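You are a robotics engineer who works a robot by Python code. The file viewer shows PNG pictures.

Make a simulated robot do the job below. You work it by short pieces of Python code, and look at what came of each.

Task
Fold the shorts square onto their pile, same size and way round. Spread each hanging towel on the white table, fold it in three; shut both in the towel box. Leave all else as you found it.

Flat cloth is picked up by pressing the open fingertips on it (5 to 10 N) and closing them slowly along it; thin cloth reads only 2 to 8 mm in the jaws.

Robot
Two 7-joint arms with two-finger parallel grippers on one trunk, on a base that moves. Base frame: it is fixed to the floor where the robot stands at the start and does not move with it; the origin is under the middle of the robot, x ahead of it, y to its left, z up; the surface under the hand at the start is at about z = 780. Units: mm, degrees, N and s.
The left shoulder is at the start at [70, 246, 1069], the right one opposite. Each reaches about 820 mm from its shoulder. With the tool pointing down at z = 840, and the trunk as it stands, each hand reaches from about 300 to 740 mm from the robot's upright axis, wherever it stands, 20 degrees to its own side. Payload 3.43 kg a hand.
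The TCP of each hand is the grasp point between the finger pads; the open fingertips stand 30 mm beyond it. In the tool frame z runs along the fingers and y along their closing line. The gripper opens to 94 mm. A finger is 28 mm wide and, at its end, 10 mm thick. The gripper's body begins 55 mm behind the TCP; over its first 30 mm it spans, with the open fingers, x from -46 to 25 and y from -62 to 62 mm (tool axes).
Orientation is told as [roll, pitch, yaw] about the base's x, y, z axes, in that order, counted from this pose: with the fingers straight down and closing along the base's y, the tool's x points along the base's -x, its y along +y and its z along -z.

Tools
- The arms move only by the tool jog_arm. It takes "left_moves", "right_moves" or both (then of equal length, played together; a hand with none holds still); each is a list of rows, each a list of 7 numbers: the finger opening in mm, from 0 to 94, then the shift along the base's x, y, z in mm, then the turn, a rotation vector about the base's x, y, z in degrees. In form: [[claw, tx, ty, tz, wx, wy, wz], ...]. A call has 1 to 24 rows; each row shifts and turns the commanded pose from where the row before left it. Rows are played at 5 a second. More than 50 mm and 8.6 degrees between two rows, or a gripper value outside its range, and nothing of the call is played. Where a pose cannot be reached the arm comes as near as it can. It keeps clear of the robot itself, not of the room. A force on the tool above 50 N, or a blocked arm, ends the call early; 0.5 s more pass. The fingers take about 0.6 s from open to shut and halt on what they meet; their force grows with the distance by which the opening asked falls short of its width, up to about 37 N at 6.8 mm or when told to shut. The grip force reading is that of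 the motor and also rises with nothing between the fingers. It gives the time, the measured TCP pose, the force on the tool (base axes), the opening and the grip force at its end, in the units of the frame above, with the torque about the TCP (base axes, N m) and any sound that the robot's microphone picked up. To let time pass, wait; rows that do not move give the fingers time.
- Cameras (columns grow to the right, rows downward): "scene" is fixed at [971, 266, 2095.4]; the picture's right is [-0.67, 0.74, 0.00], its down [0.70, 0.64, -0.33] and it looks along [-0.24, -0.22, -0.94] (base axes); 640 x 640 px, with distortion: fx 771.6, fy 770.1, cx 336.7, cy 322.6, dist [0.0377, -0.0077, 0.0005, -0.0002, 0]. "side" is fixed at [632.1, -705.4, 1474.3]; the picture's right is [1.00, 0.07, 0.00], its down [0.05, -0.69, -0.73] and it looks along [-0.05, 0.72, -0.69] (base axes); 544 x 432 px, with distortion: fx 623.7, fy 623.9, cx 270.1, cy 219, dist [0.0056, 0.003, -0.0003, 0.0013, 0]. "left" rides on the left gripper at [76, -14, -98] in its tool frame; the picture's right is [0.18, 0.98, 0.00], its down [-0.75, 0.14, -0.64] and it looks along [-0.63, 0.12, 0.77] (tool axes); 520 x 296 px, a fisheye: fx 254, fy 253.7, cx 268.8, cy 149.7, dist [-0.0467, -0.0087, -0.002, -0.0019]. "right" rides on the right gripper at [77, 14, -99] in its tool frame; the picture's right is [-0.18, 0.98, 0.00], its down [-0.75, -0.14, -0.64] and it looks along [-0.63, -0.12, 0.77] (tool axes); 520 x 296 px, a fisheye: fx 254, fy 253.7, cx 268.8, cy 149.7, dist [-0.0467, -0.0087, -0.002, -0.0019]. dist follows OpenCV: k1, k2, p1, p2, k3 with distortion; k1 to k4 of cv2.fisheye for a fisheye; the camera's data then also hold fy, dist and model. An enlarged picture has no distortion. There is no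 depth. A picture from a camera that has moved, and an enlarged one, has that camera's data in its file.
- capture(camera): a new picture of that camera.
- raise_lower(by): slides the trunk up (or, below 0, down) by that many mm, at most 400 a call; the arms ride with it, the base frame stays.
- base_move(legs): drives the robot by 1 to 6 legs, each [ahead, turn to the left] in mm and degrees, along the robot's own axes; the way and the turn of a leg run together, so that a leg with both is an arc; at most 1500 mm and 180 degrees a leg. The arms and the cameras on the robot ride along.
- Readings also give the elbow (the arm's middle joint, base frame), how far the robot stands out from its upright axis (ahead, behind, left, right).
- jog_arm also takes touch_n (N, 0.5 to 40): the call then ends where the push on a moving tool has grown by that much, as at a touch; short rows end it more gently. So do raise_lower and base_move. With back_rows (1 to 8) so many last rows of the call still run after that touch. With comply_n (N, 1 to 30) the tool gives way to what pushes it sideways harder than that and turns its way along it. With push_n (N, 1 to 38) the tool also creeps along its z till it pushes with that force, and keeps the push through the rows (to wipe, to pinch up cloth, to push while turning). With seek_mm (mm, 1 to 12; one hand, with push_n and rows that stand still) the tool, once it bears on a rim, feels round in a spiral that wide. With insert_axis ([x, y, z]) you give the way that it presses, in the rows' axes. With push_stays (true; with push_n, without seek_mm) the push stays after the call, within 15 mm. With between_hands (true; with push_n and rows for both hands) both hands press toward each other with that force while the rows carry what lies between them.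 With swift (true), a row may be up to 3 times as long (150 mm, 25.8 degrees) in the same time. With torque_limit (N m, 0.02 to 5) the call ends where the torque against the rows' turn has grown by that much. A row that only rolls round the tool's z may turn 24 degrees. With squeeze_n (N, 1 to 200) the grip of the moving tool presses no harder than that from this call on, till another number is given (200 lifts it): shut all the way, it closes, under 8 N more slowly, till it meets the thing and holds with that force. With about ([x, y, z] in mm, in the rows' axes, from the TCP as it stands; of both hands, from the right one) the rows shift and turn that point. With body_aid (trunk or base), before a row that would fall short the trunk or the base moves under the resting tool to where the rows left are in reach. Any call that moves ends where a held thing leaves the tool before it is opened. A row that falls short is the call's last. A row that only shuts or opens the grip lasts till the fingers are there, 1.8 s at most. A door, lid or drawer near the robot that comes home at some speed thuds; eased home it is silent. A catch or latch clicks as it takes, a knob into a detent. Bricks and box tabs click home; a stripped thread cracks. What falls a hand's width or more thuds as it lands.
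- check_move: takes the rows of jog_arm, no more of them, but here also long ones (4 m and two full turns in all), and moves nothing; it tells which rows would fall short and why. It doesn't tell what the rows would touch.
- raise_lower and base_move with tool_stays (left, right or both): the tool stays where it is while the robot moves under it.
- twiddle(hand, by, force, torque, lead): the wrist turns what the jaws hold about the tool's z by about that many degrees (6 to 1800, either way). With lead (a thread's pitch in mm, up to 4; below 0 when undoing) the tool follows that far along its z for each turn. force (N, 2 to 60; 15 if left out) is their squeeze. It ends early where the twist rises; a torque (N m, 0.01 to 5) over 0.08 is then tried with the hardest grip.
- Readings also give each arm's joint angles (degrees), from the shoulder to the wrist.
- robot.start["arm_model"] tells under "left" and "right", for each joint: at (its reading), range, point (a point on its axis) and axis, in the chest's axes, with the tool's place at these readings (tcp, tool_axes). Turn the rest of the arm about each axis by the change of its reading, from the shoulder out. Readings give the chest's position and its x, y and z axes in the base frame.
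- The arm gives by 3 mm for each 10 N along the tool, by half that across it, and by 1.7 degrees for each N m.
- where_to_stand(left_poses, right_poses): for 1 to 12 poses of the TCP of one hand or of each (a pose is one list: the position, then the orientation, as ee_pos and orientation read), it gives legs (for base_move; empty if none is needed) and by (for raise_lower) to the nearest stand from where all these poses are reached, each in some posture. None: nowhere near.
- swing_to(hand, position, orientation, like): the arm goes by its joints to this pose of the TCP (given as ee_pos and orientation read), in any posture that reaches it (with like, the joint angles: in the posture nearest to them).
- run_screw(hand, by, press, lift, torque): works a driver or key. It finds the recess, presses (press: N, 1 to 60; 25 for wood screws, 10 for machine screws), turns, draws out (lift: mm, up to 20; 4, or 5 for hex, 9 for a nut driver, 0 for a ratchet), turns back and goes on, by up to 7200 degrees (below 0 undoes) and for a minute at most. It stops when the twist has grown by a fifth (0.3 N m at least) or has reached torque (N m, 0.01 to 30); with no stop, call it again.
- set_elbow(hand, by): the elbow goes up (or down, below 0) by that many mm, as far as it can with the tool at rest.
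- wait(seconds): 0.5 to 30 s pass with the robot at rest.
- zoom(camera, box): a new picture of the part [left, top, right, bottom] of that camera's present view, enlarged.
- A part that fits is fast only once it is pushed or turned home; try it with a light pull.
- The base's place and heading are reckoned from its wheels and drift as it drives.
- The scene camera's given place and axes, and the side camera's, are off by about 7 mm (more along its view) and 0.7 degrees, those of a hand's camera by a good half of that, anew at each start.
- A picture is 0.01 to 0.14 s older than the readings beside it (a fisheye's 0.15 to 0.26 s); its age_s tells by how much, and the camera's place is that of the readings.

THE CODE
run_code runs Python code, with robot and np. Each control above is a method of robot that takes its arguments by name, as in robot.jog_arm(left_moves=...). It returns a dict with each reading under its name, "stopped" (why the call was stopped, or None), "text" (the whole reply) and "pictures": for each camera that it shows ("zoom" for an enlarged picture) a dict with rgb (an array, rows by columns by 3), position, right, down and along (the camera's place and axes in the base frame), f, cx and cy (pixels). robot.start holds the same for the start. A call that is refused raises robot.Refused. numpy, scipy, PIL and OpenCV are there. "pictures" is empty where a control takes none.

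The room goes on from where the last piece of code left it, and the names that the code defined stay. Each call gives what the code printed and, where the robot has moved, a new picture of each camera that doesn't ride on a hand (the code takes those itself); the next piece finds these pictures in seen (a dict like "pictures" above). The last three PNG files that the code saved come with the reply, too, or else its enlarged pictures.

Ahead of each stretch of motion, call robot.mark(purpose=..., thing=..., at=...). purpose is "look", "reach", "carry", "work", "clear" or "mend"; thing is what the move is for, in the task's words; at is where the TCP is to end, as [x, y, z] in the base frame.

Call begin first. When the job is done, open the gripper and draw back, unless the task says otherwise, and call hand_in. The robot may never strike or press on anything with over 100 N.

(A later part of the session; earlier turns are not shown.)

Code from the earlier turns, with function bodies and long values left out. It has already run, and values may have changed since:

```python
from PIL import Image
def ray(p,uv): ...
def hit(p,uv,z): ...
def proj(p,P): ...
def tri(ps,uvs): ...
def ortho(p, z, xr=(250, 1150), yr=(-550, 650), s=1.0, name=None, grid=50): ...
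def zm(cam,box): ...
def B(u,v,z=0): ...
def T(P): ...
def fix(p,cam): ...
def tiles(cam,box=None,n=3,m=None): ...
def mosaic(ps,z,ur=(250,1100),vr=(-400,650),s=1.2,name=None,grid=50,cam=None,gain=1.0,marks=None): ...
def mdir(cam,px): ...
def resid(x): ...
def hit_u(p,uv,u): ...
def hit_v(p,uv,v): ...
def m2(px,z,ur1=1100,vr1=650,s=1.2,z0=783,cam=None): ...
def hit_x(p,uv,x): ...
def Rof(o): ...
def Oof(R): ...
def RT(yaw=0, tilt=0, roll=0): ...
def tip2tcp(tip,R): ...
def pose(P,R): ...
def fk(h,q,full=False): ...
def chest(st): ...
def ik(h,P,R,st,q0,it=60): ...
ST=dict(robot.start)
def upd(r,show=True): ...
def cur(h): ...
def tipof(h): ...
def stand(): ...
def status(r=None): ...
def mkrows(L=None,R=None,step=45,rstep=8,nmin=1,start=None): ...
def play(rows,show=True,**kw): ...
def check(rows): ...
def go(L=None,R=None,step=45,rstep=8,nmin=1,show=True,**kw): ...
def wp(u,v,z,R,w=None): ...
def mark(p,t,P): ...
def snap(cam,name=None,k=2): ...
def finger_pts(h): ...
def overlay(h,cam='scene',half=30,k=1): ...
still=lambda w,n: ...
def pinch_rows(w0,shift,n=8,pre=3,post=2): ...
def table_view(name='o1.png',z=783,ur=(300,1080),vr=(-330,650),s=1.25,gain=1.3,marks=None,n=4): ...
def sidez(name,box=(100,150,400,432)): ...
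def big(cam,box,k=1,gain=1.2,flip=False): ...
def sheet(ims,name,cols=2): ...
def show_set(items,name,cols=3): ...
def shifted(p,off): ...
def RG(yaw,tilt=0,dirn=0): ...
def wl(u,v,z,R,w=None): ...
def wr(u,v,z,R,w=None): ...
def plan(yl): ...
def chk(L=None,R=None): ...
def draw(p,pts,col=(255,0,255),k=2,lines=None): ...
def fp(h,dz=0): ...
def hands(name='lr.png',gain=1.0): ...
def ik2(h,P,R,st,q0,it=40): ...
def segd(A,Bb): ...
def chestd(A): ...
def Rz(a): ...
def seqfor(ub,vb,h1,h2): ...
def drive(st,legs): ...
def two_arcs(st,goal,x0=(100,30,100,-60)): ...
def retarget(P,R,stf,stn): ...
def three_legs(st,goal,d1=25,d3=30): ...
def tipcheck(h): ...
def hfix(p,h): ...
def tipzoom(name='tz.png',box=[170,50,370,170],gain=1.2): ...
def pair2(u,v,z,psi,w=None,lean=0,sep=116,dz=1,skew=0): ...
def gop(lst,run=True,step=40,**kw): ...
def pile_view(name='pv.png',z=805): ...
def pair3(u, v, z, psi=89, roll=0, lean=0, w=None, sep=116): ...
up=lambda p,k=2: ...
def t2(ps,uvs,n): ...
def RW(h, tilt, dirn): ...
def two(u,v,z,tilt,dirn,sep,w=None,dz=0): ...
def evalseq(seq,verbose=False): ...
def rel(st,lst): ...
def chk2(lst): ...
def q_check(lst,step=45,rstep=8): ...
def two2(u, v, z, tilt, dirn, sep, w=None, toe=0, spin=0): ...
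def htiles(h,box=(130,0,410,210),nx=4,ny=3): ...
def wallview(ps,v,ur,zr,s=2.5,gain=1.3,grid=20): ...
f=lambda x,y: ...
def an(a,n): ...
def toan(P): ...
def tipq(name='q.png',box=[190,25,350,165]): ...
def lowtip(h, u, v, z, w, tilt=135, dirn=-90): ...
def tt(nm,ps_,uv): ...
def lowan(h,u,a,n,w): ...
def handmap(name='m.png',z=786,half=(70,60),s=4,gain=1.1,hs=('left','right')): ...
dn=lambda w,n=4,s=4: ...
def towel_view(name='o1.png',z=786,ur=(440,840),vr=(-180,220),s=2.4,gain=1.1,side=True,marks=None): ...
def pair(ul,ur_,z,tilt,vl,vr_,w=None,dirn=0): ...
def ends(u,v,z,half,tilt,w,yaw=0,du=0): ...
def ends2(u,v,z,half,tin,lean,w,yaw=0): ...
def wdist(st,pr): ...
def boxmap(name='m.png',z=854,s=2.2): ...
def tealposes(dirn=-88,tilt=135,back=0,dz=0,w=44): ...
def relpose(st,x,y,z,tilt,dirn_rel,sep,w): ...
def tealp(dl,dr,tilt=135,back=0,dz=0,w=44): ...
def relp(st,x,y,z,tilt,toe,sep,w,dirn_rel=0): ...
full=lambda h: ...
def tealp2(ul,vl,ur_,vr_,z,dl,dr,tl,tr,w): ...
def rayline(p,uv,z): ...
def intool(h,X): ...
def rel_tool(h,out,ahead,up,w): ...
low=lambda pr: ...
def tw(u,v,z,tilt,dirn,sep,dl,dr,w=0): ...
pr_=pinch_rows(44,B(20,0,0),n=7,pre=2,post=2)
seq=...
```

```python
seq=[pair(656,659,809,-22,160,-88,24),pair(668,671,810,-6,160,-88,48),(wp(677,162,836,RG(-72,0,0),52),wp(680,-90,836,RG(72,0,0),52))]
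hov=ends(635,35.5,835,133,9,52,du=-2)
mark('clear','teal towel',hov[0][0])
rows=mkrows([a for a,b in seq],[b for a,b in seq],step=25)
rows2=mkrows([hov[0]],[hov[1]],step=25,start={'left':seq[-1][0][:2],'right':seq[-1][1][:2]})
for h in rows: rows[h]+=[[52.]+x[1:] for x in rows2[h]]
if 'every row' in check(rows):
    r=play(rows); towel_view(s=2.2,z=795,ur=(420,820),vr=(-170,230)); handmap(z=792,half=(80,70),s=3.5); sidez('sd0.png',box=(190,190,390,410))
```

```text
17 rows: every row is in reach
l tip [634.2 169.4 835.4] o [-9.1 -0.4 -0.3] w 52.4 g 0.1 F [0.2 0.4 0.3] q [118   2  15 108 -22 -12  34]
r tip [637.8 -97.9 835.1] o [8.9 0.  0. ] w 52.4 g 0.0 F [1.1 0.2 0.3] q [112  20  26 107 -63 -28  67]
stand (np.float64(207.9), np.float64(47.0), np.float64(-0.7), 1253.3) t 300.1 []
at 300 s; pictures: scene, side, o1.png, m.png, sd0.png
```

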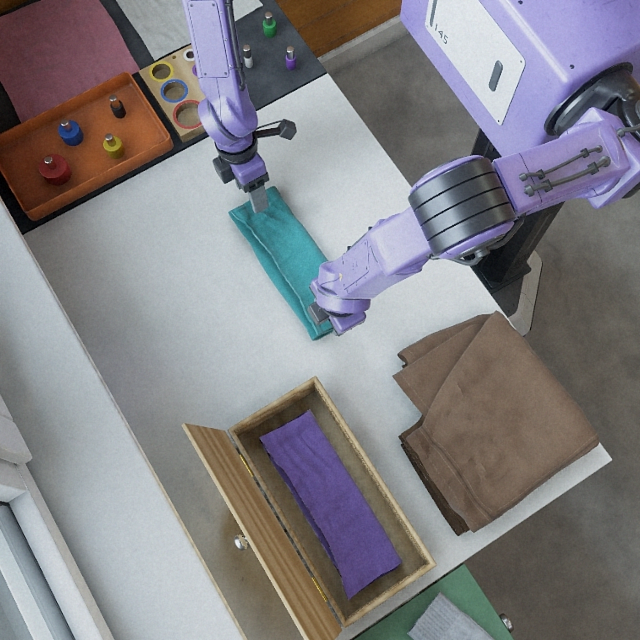

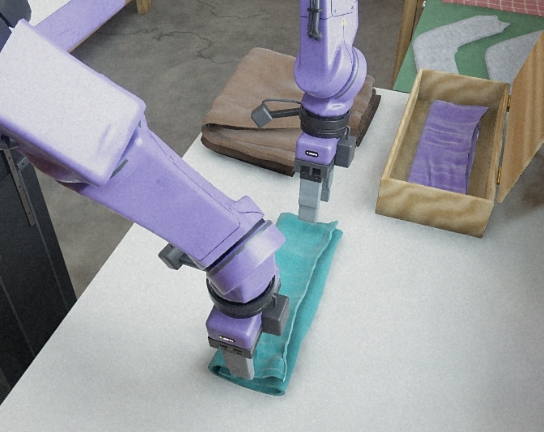

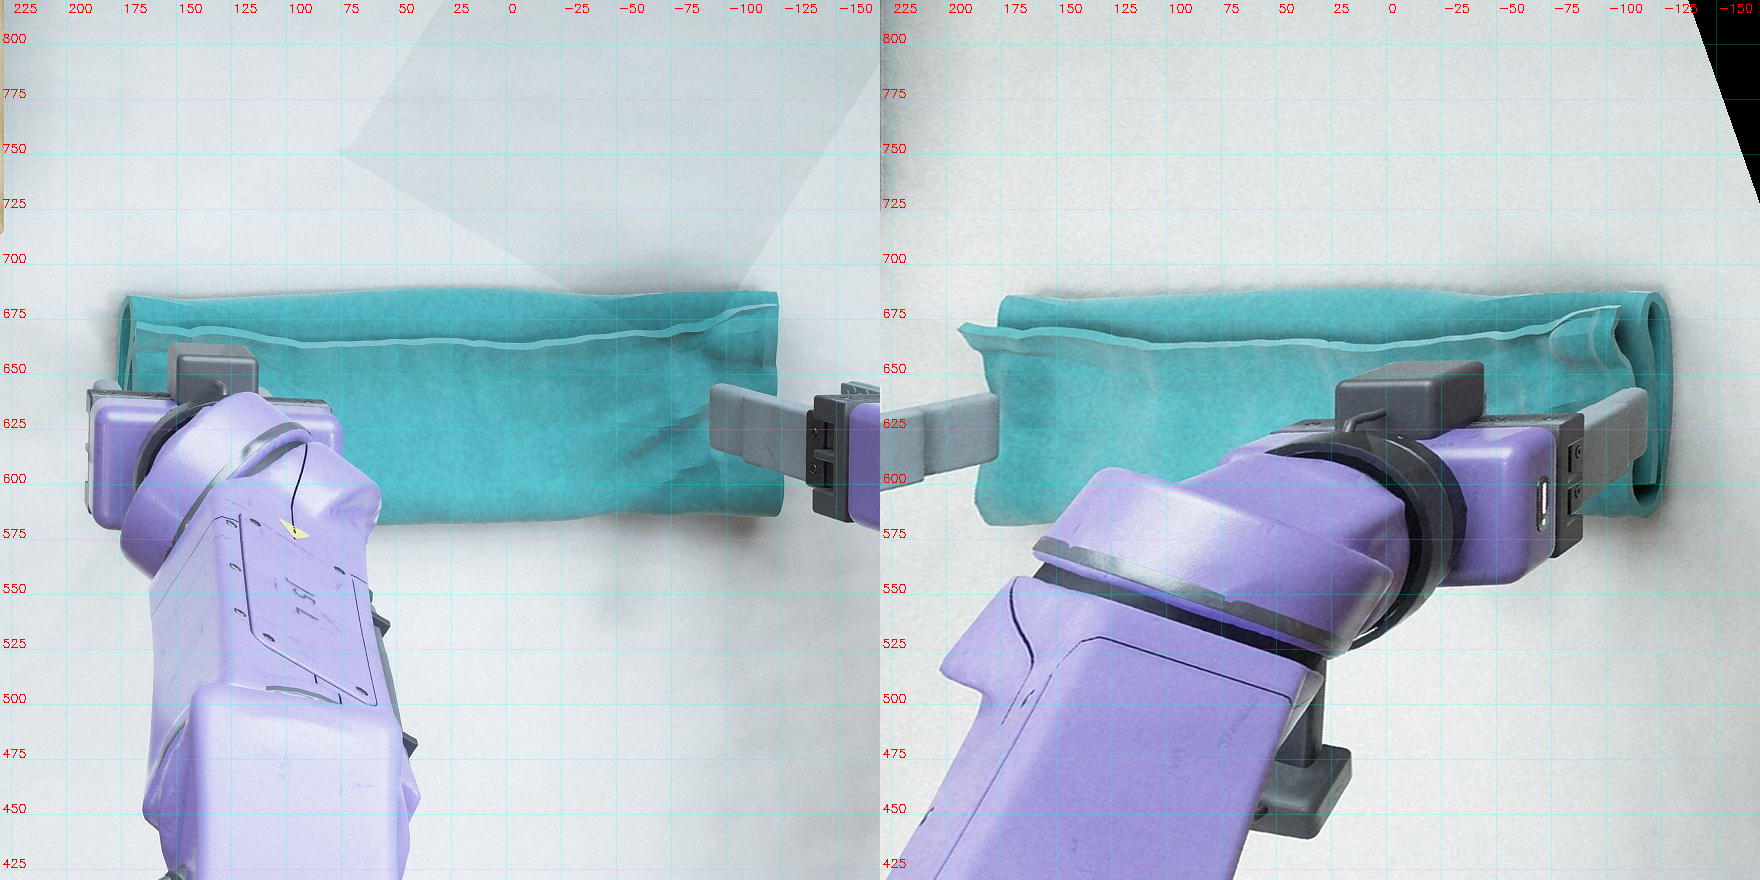

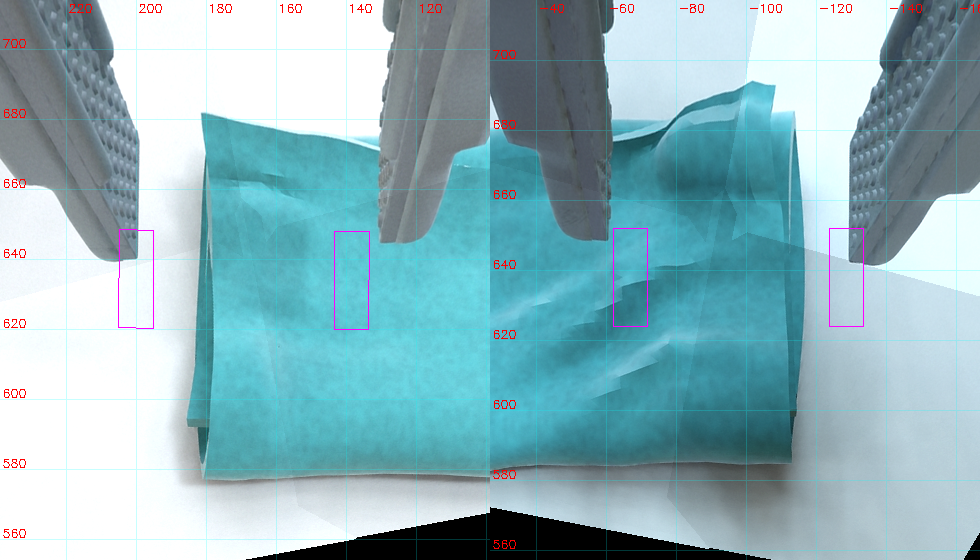

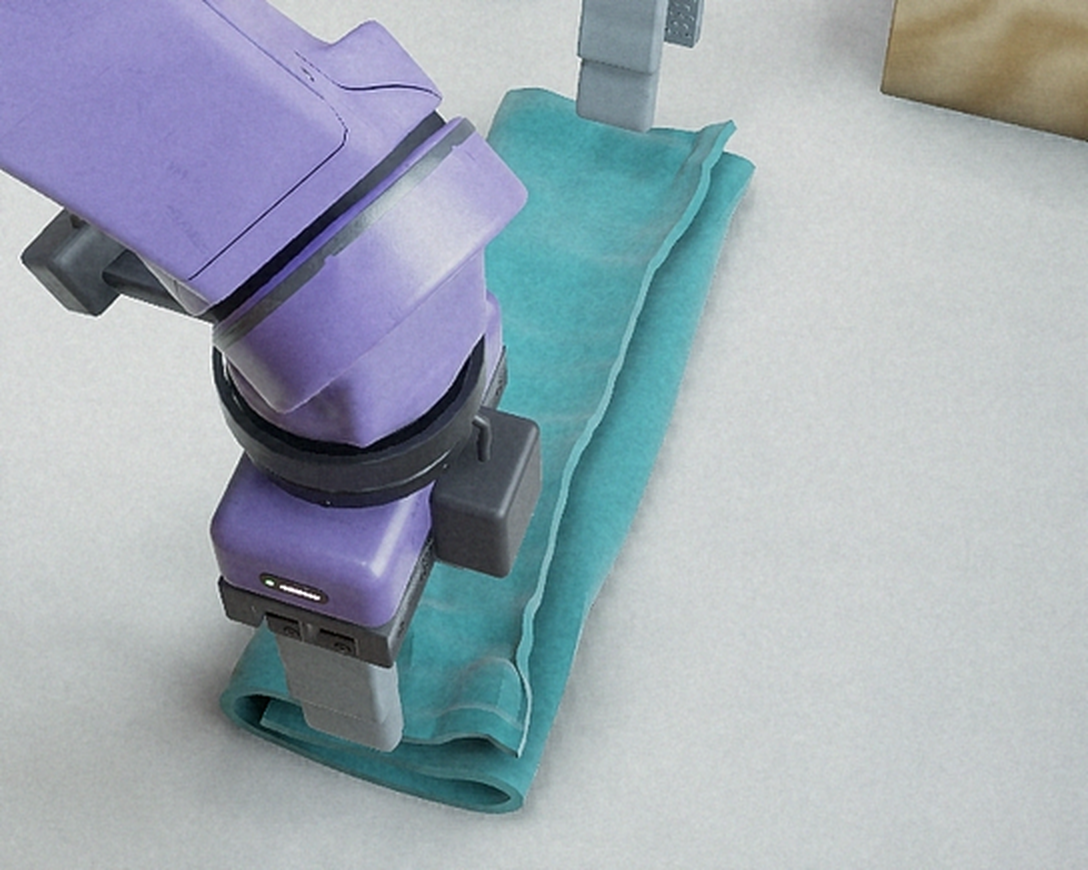

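```python
g=ends(633,34.5,796,132,9,52,du=-2)
mark('reach','folded teal towel',g[0][0])
r=gop([g],step=20,show=False)
r=play({'left':dn(52,5),'right':dn(52,5)},touch_n=4)
r=play({'left':pinch_rows(52,B(0,-17,0),n=8,pre=3,post=2),'right':pinch_rows(52,B(0,17,0),n=8,pre=3,post=2)},push_n=8)
tipq(box=[150,0,390,200]); sidez('sd0.png',box=(190,190,390,410))
```

```text
2 rows: every row is in reach
STOPPED: stopped in row 5 (left hand): the force on the tool changed by as much as was asked; the commanded pose now lies on the row's line, as far along as the tool got
l tip [629.9 166.3 786.2] o [-8.9  0.1  0.2] w 52.4 g 0.1 F [0.4 0.5 2.4] q [110  -1  13 102 -23  -9  33]
r tip [634.5 -96.9 786.3] o [9.  0.  0.1] w 52.4 g 0.3 F [ 1.  -0.5  2.8] q [104  17  25 101 -67 -23  68]
stand (np.float64(207.4), np.float64(47.2), np.float64(-0.7), 1253.3) t 302.5 []
l tip [629.1 149.5 788.4] o [-9.2  0.1  0.3] w 9.7 g 35.9 F [-1.1  2.2  8.4] q [110  -3  14 101 -21  -9  35]
r tip [633.9 -81.7 788.3] o [9.2 0.1 0.3] w 12.5 g 34.1 F [ 1.  -2.6  9.6] q [104  15  26 100 -66 -24  69]
stand (np.float64(205.9), np.float64(47.0), np.float64(-0.7), 1253.5) t 305.5 []
at 306 s; pictures: scene, side, q.png, sd0.png
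```

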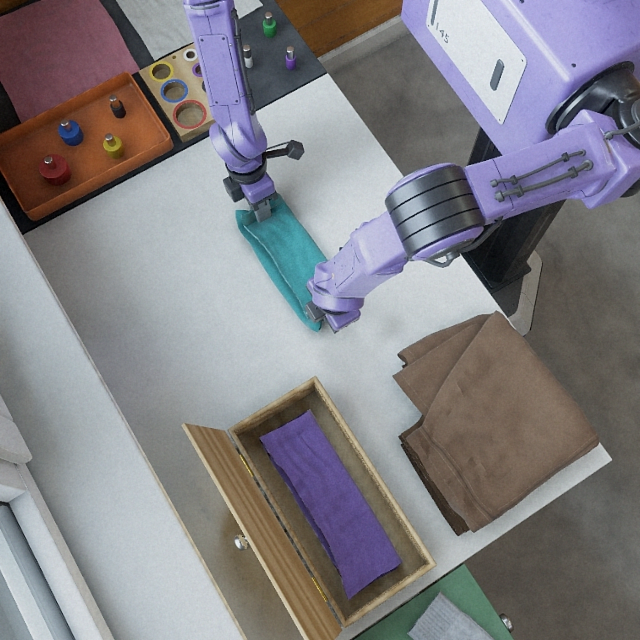

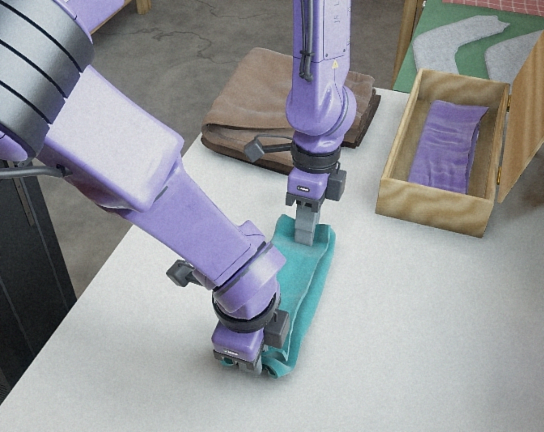

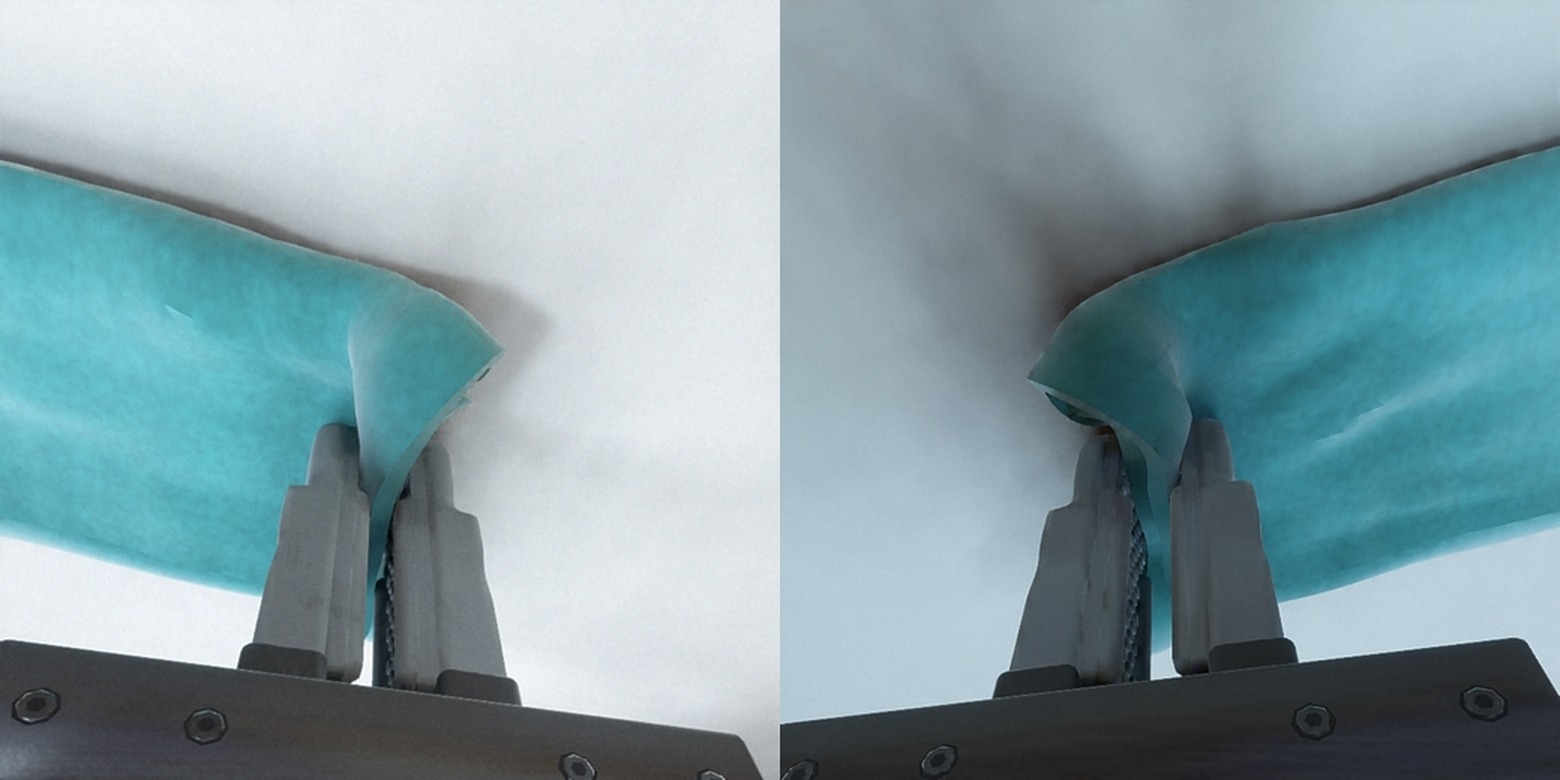

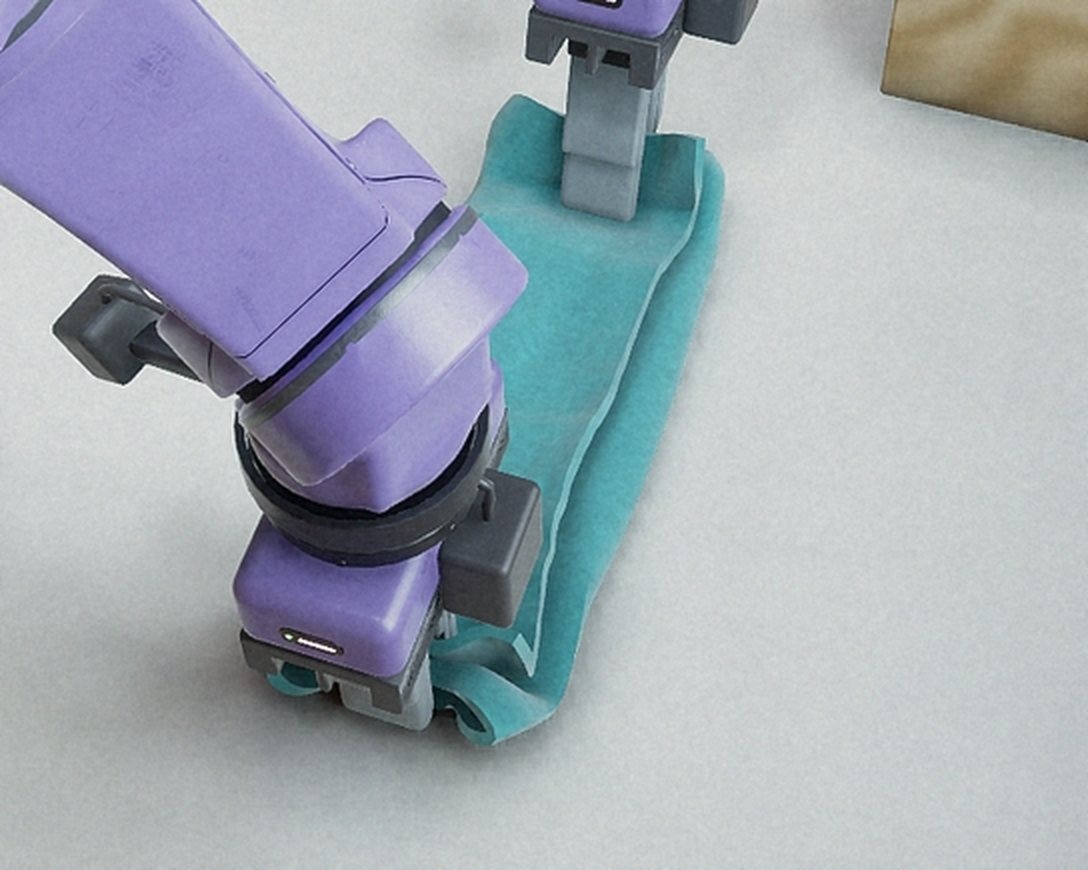

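```python
seq=[ends2(634,34,830,116,8,0,0),ends2(672,63,915,116.5,6,3,0,yaw=-10)]
mark('carry','folded teal towel',B(802,545,850))
r=gop(seq,step=30)
if r and not r['stopped'] and min(ST['left_width'],ST['right_width'])>6:
    r=upd(robot.base_move(legs=[[66,23]]))
    boxmap(s=2,z=851); pl,pr=hands()
```

```text
6 rows: every row is in reach
l tip [692.8 177.7 911.9] o [-6.  -2.8 -9.9] w 9.7 g 35.5 F [-0.6 -1.6 -0.3] q [128   6  18 104 -20 -29  29]
r tip [652.3 -50.  911.8] o [ 5.8 -3.  -9.9] w 11.8 g 31.0 F [ 0.7  1.7 -0.2] q [125  10  29 111 -53 -32  84]
stand (np.float64(208.1), np.float64(47.2), np.float64(-0.7), 1253.1) t 307.4 []
l tip [669.2 364.7 911.4] o [-5.9 -2.9 12. ] w 9.5 g 35.4 F [ 0.2 -1.6 -0.5] q [127   6  18 104 -20 -29  29]
r tip [718.7 139.4 911.6] o [ 6.  -3.  12.4] w 11.4 g 30.1 F [0.4 1.8 0.3] q [125  10  29 111 -53 -32  84]
stand (np.float64(270.9), np.float64(59.1), np.float64(21.7), 1253.2) t 309.9 []
at 310 s; pictures: scene, side, m.png, lr.png
```

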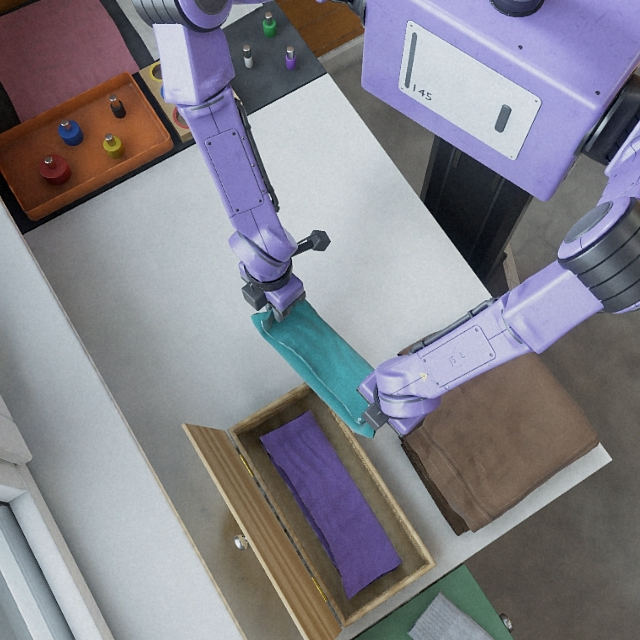

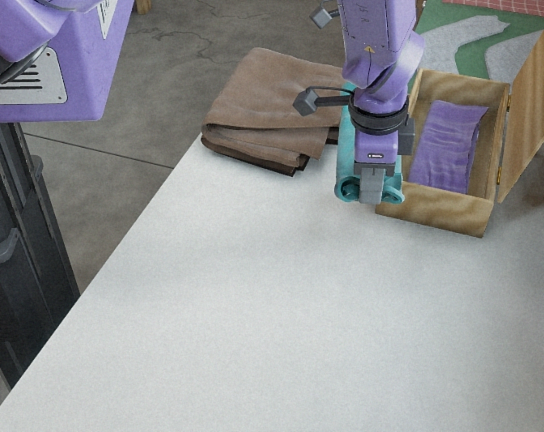

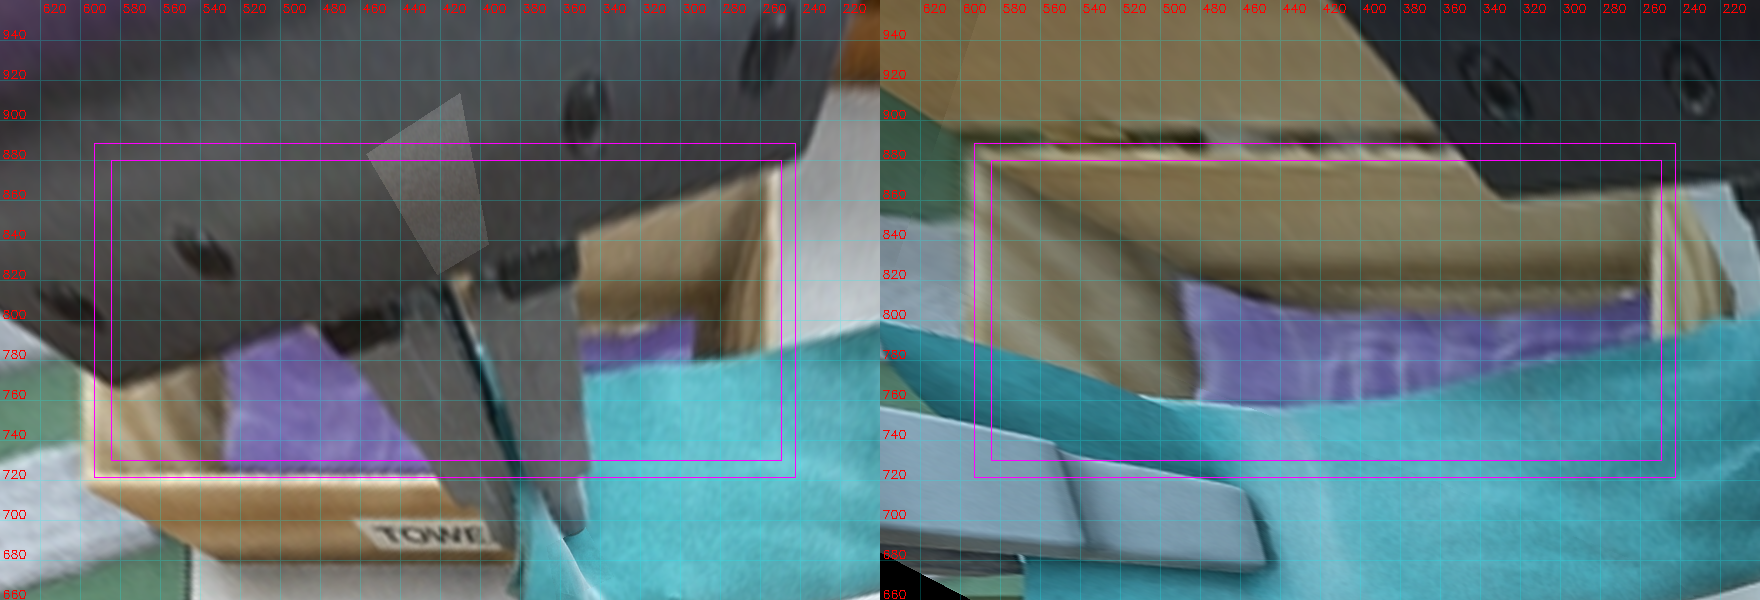

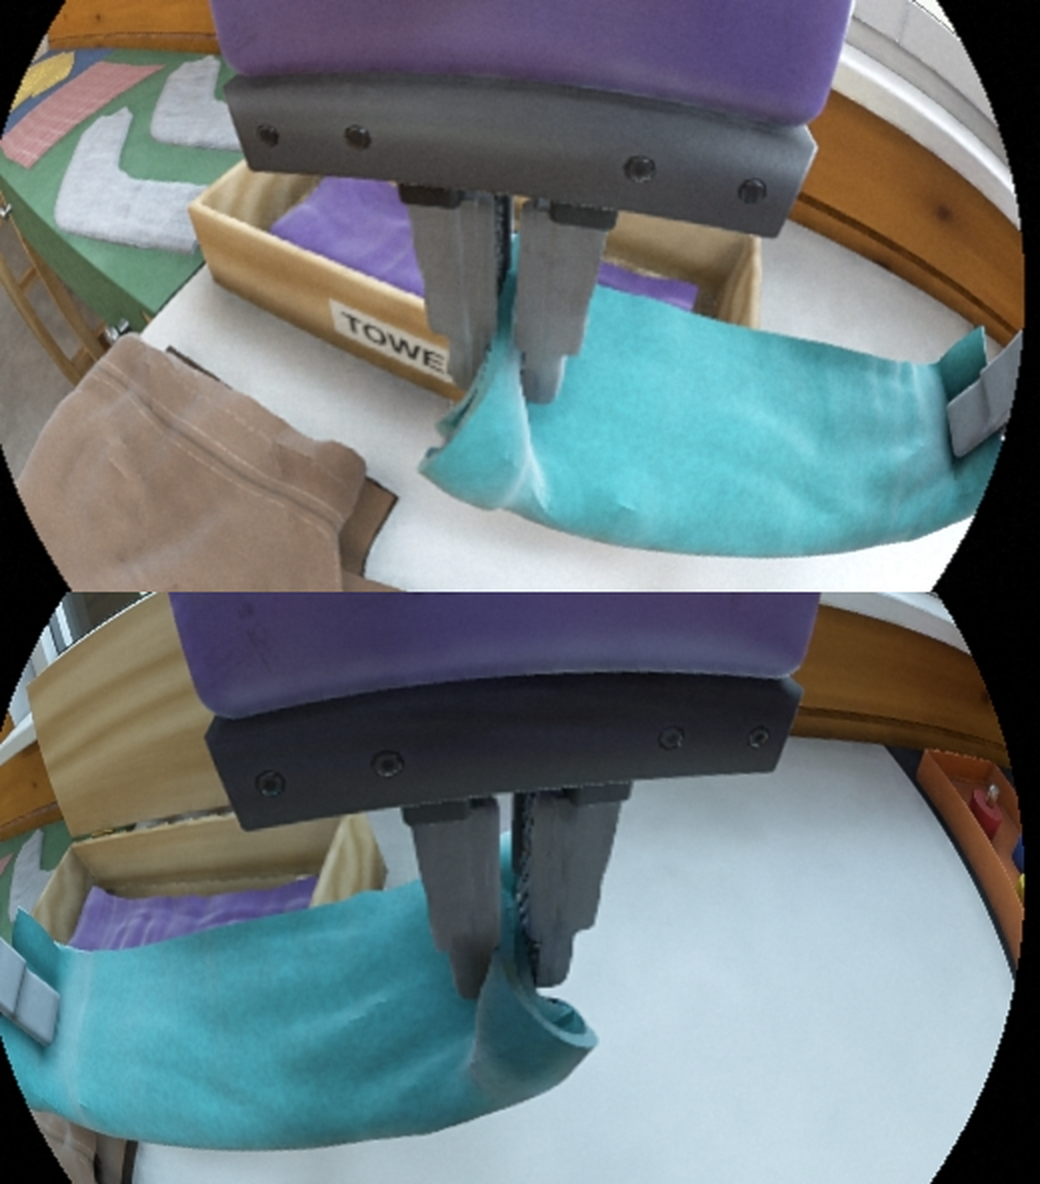

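```python
tg=ends2(799,428,930,116.5,3,6,0)
print(wdist(stand(),tg))
mark('carry','folded teal towel',tg[0][0]-[0,0,110])
r=gop([ends2(752,335,930,116.5,5,4,0,yaw=6),tg],step=38)
boxmap(s=2,z=851); pl,pr=hands()
```

```text
[593, 574]
6 rows: every row is in reach
l tip [798.2 543.  930.7] o [-3.2 -6.   0.3] w 9.5 g 34.7 F [-0.2 -2.   0.1] q [103  15  26  49 -11 -65   3]
r tip [798.6 311.8 930.6] o [ 3.3 -5.9  0. ] w 11.6 g 30.8 F [0.6 1.9 0.2] q [106 -12  38  58 -29 -62  89]
stand (np.float64(270.2), np.float64(58.2), np.float64(21.7), 1253.6) t 311.8 []
at 312 s; pictures: scene, side, m.png, lr.png
```

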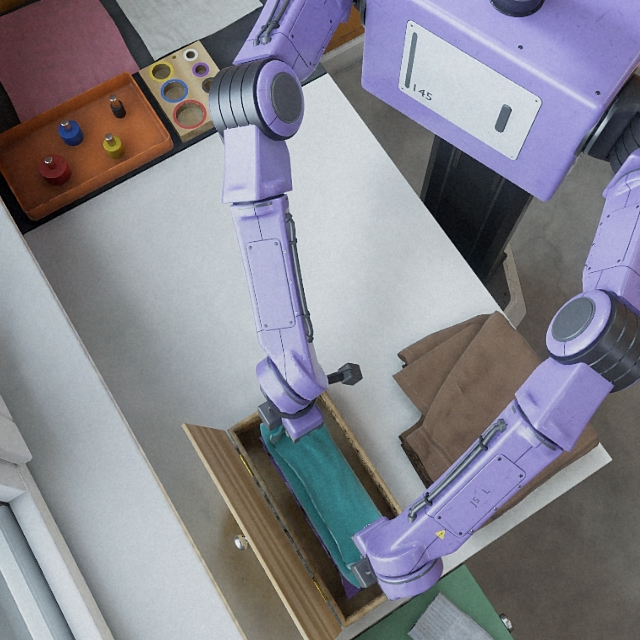

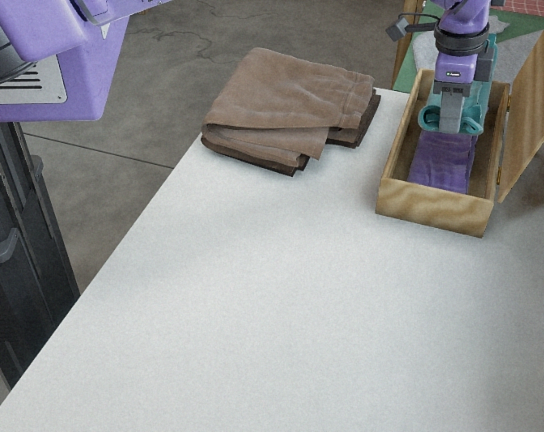

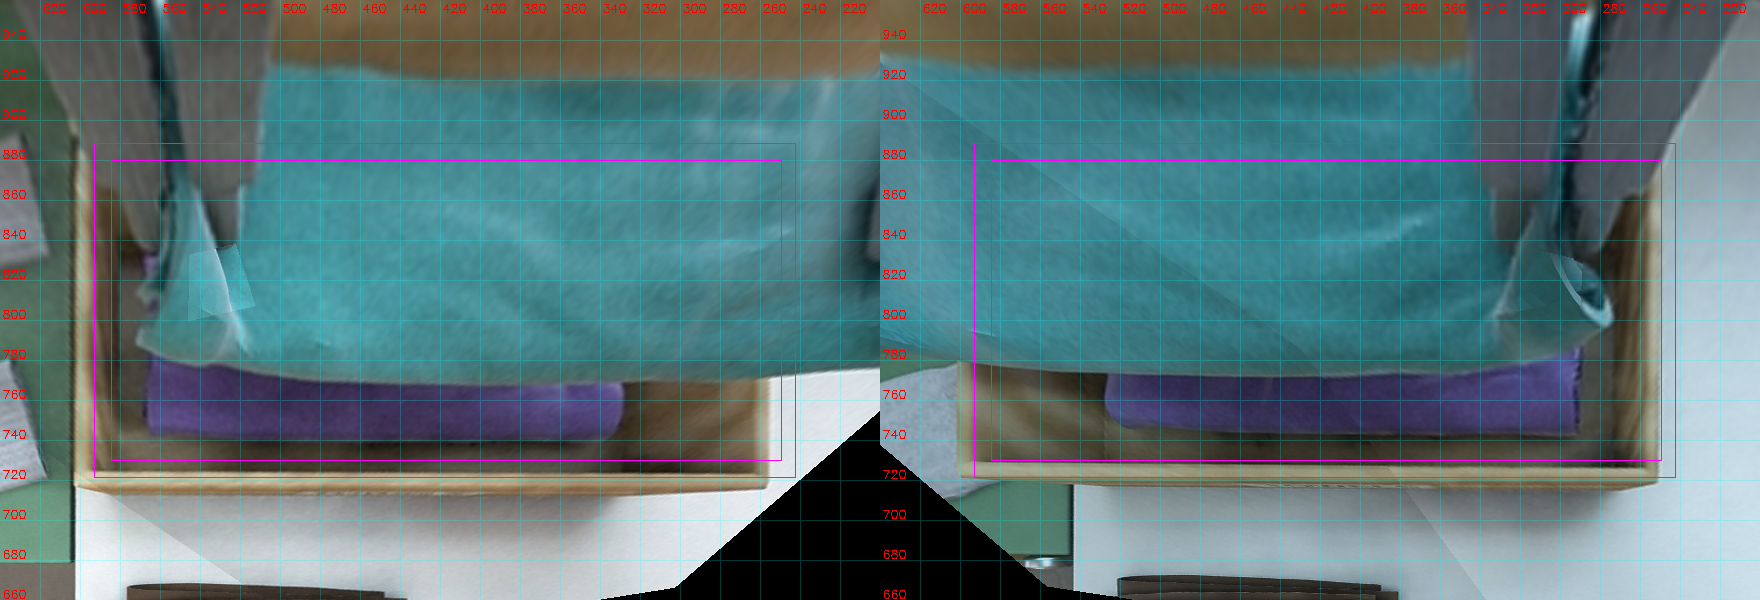

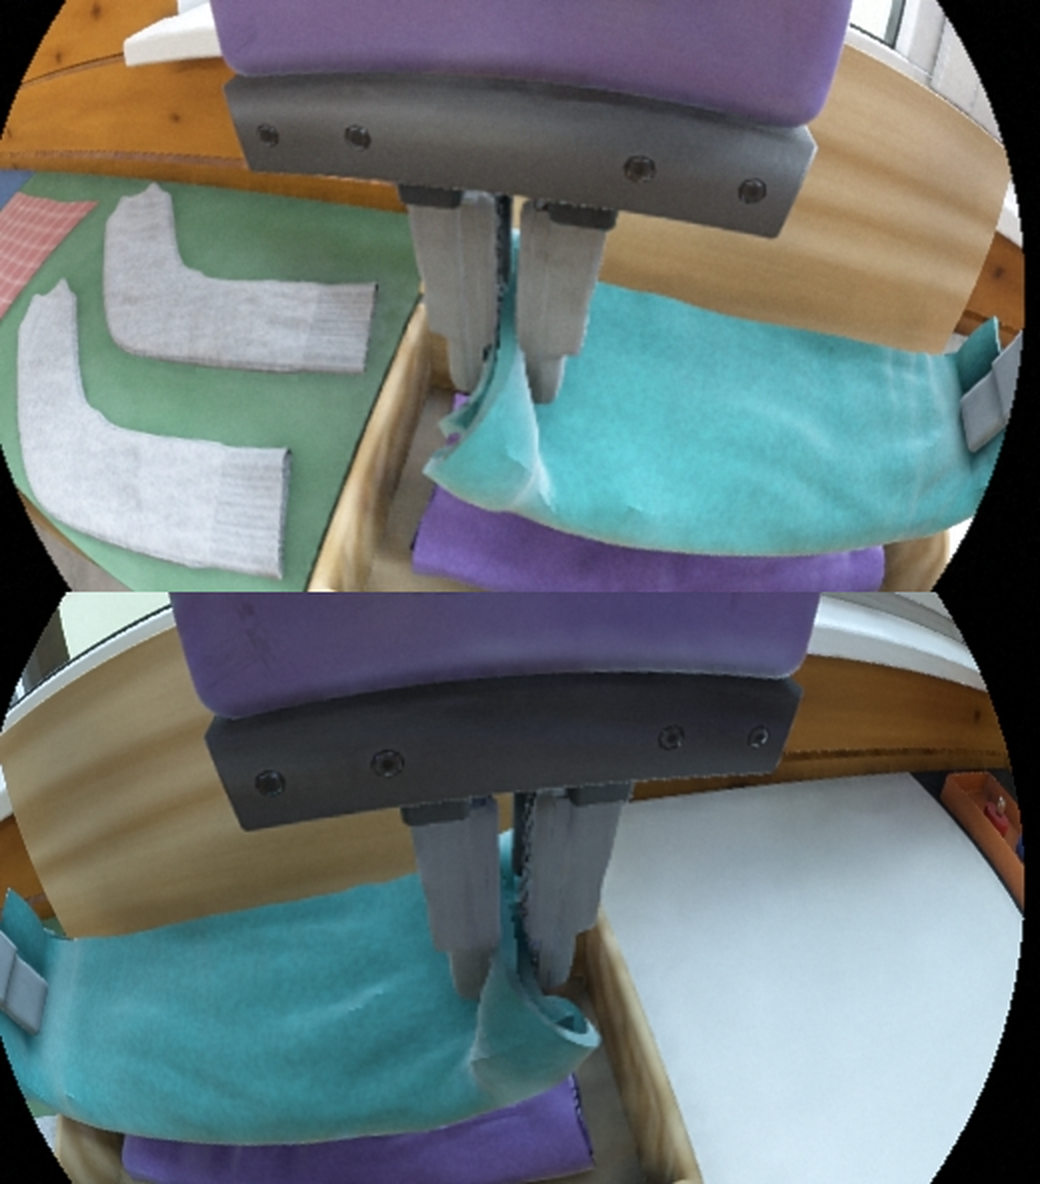

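```python
mark('carry','folded teal towel',cur('left')[0]-[0,0,110])
r=upd(robot.raise_lower(by=-98))
seq=[ends2(801,427,819,117,1,5,0),ends2(801,427,819,118,0,5,22),ends2(801,427,825,119,0,5,38),ends2(799,427,865,119,0,5,38),ends2(792,424,898,119,0,5,38)]
rows=mkrows([a for a,b in seq],[b for a,b in seq],step=22)
if not r['stopped'] and 'every row' in check(rows):
    r=play({h:v[:1] for h,v in rows.items()})
    mark('clear','folded teal towel',seq[-1][0][0])
    r=play({h:v[1:] for h,v in rows.items()})
    sidez('sd0.png',box=(350,40,544,250)); pl,pr=hands()
```

```text
l tip [798.7 544.  832.2] o [-3.2 -6.   0.3] w 9.5 g 35.4 F [-0.3 -1.9 -0.2] q [103  16  28  49 -12 -65   4]
r tip [798.7 312.5 832.6] o [ 3.2 -6.   0. ] w 11.6 g 31.3 F [0.4 2.4 0.6] q [106 -12  39  58 -30 -62  89]
stand (np.float64(270.8), np.float64(59.0), np.float64(21.7), 1155.9) t 313.6 []
7 rows: every row is in reach
l tip [800.8 542.7 819.3] o [-1.3 -5.1 -0.2] w 9.5 g 35.2 F [-0.4 -2.6  0.5] q [101  14  27  46 -13 -65   4]
r tip [800.2 310.  819.5] o [ 1.1 -5.1  0.2] w 11.8 g 31.4 F [0.3 3.1 1.2] q [102 -13  38  54 -29 -66  89]
stand (np.float64(270.4), np.float64(58.9), np.float64(21.7), 1156.1) t 314.3 []
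l tip [791.5 542.4 898. ] o [ 0.2 -5.  -0.3] w 38.6 g 0.1 F [0.  0.7 0.1] q [114  16  24  57 -13 -68   9]
r tip [791.7 303.8 897.8] o [-0.3 -5.1  0. ] w 37.6 g 0.0 F [ 0.2 -0.5  0.1] q [114 -10  42  61 -24 -73  93]
stand (np.float64(270.6), np.float64(58.9), np.float64(21.7), 1154.8) t 316.9 []
at 317 s; pictures: scene, side, sd0.png, lr.png
```

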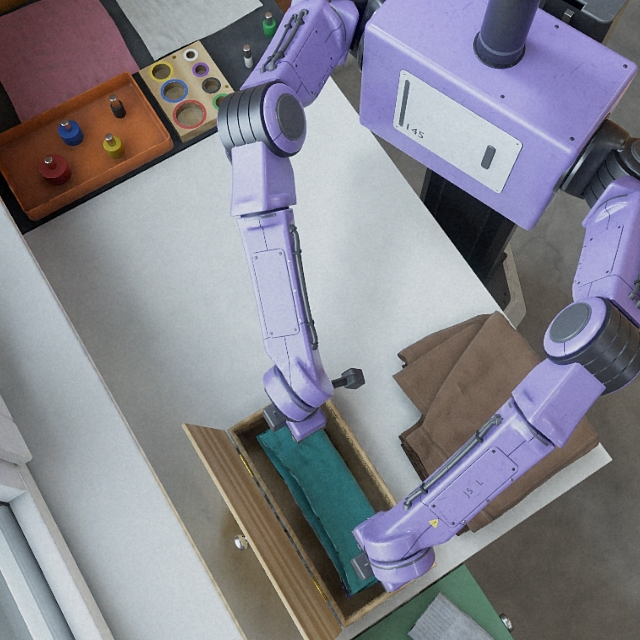

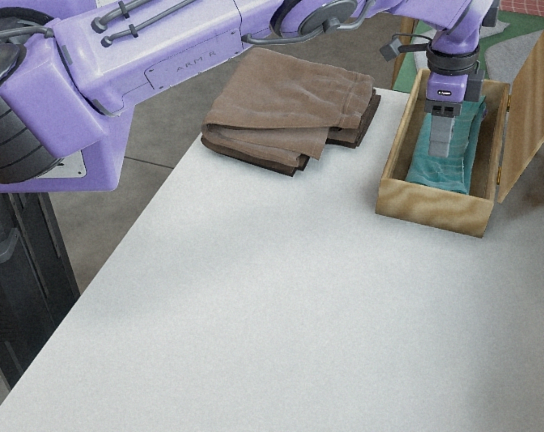

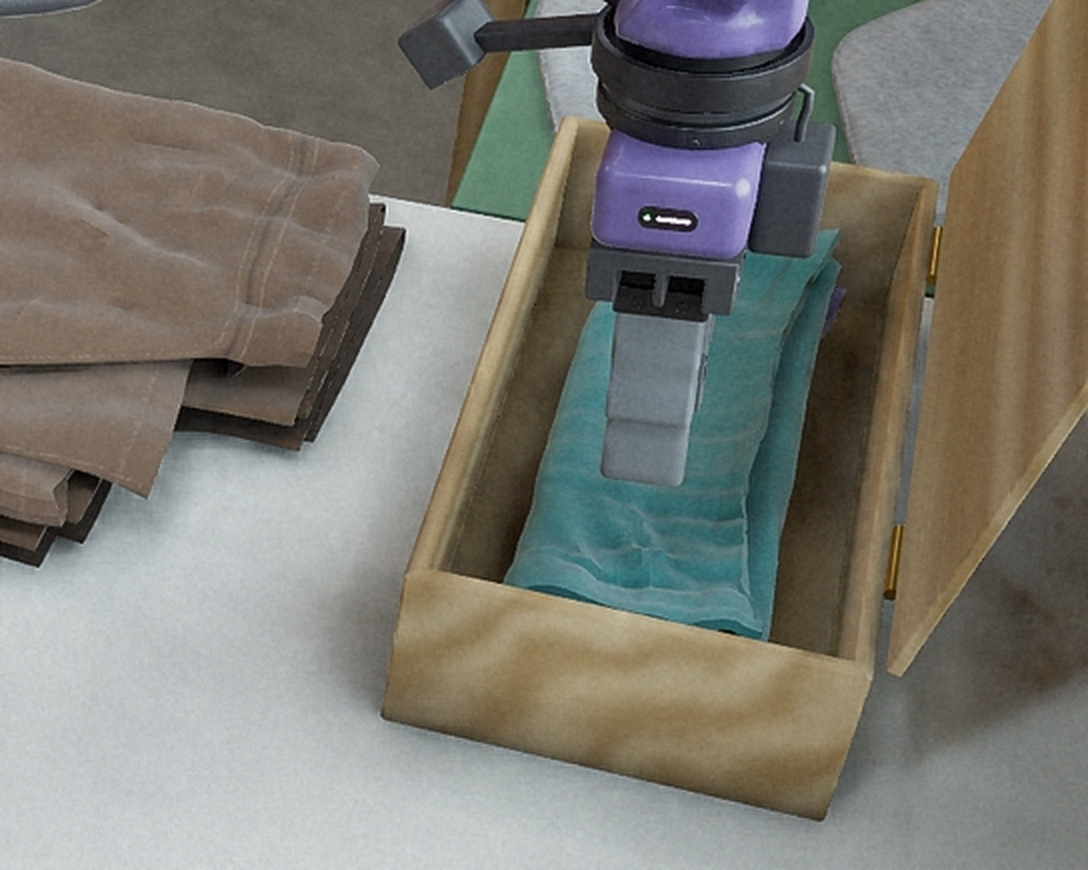

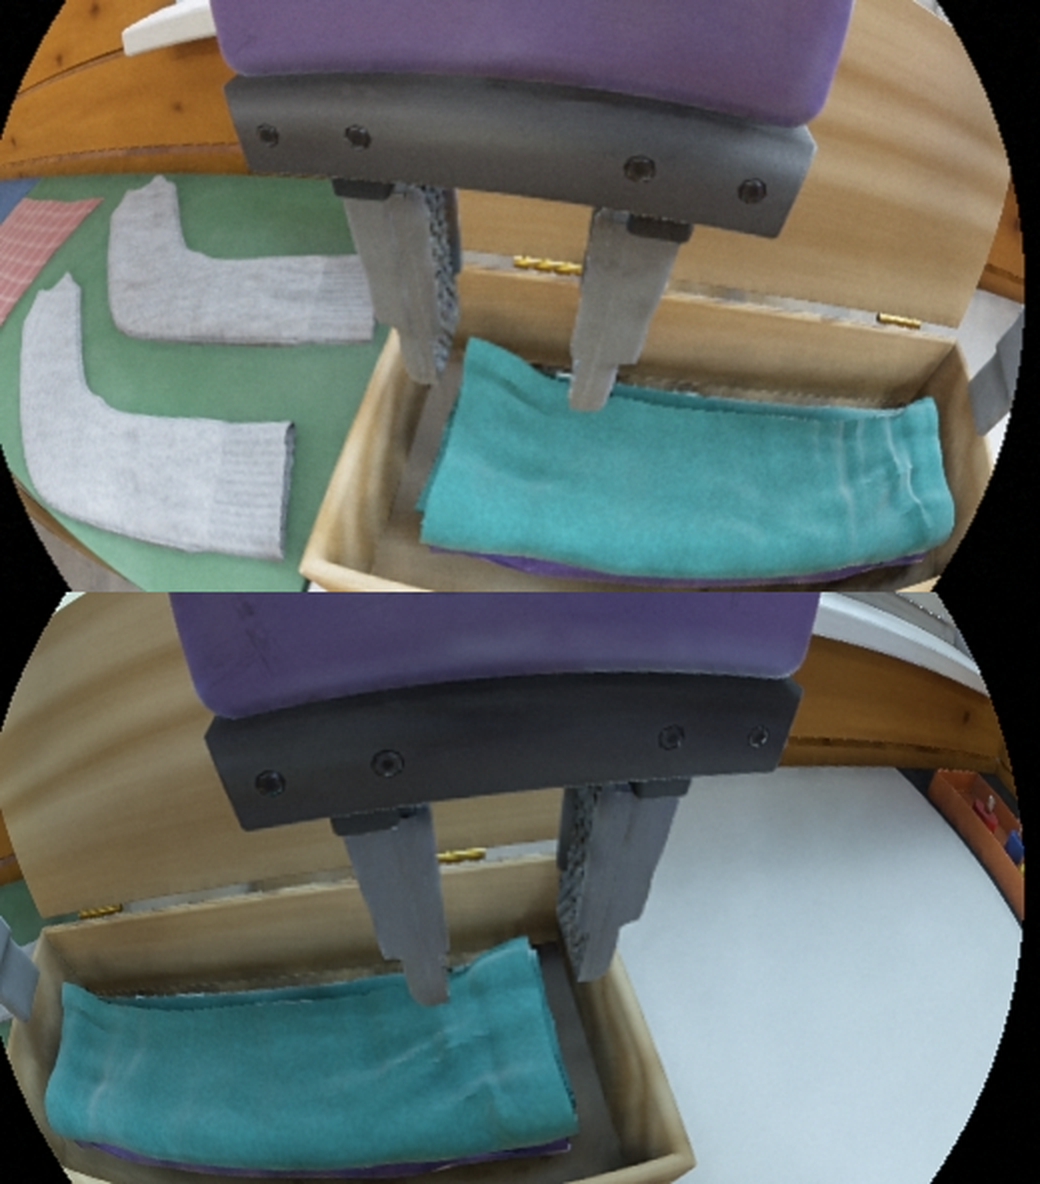

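```python
zk=fix(zm('scene',[215,517,265,567]),'scene'); zc=fix(zm('scene',[175,400,255,480]),'scene'); zs_=fix(zm('side',[444,110,544,210]),'side')
ims=[np.array(Image.fromarray(z['rgb']).resize((640,int(640*z['rgb'].shape[0]/z['rgb'].shape[1])))) for z in (zk,zc,zs_)]
H=max(i.shape[0] for i in ims); Image.fromarray(np.hstack([np.pad(i,((0,H-i.shape[0]),(0,0),(0,0))) for i in ims])).save('q.png'); print([z['rgb'].shape for z in (zk,zc,zs_)])
zl_=fix(zm('scene',[180,410,370,640]),'scene'); Image.fromarray(zl_['rgb']).resize((1000,1000)).save('q2.png'); print(zl_['rgb'].shape)
```

```text
[(640, 640, 3), (640, 640, 3), (435, 544, 3)]
(640, 640, 3)
at 317 s; pictures: q.png, q2.png
```

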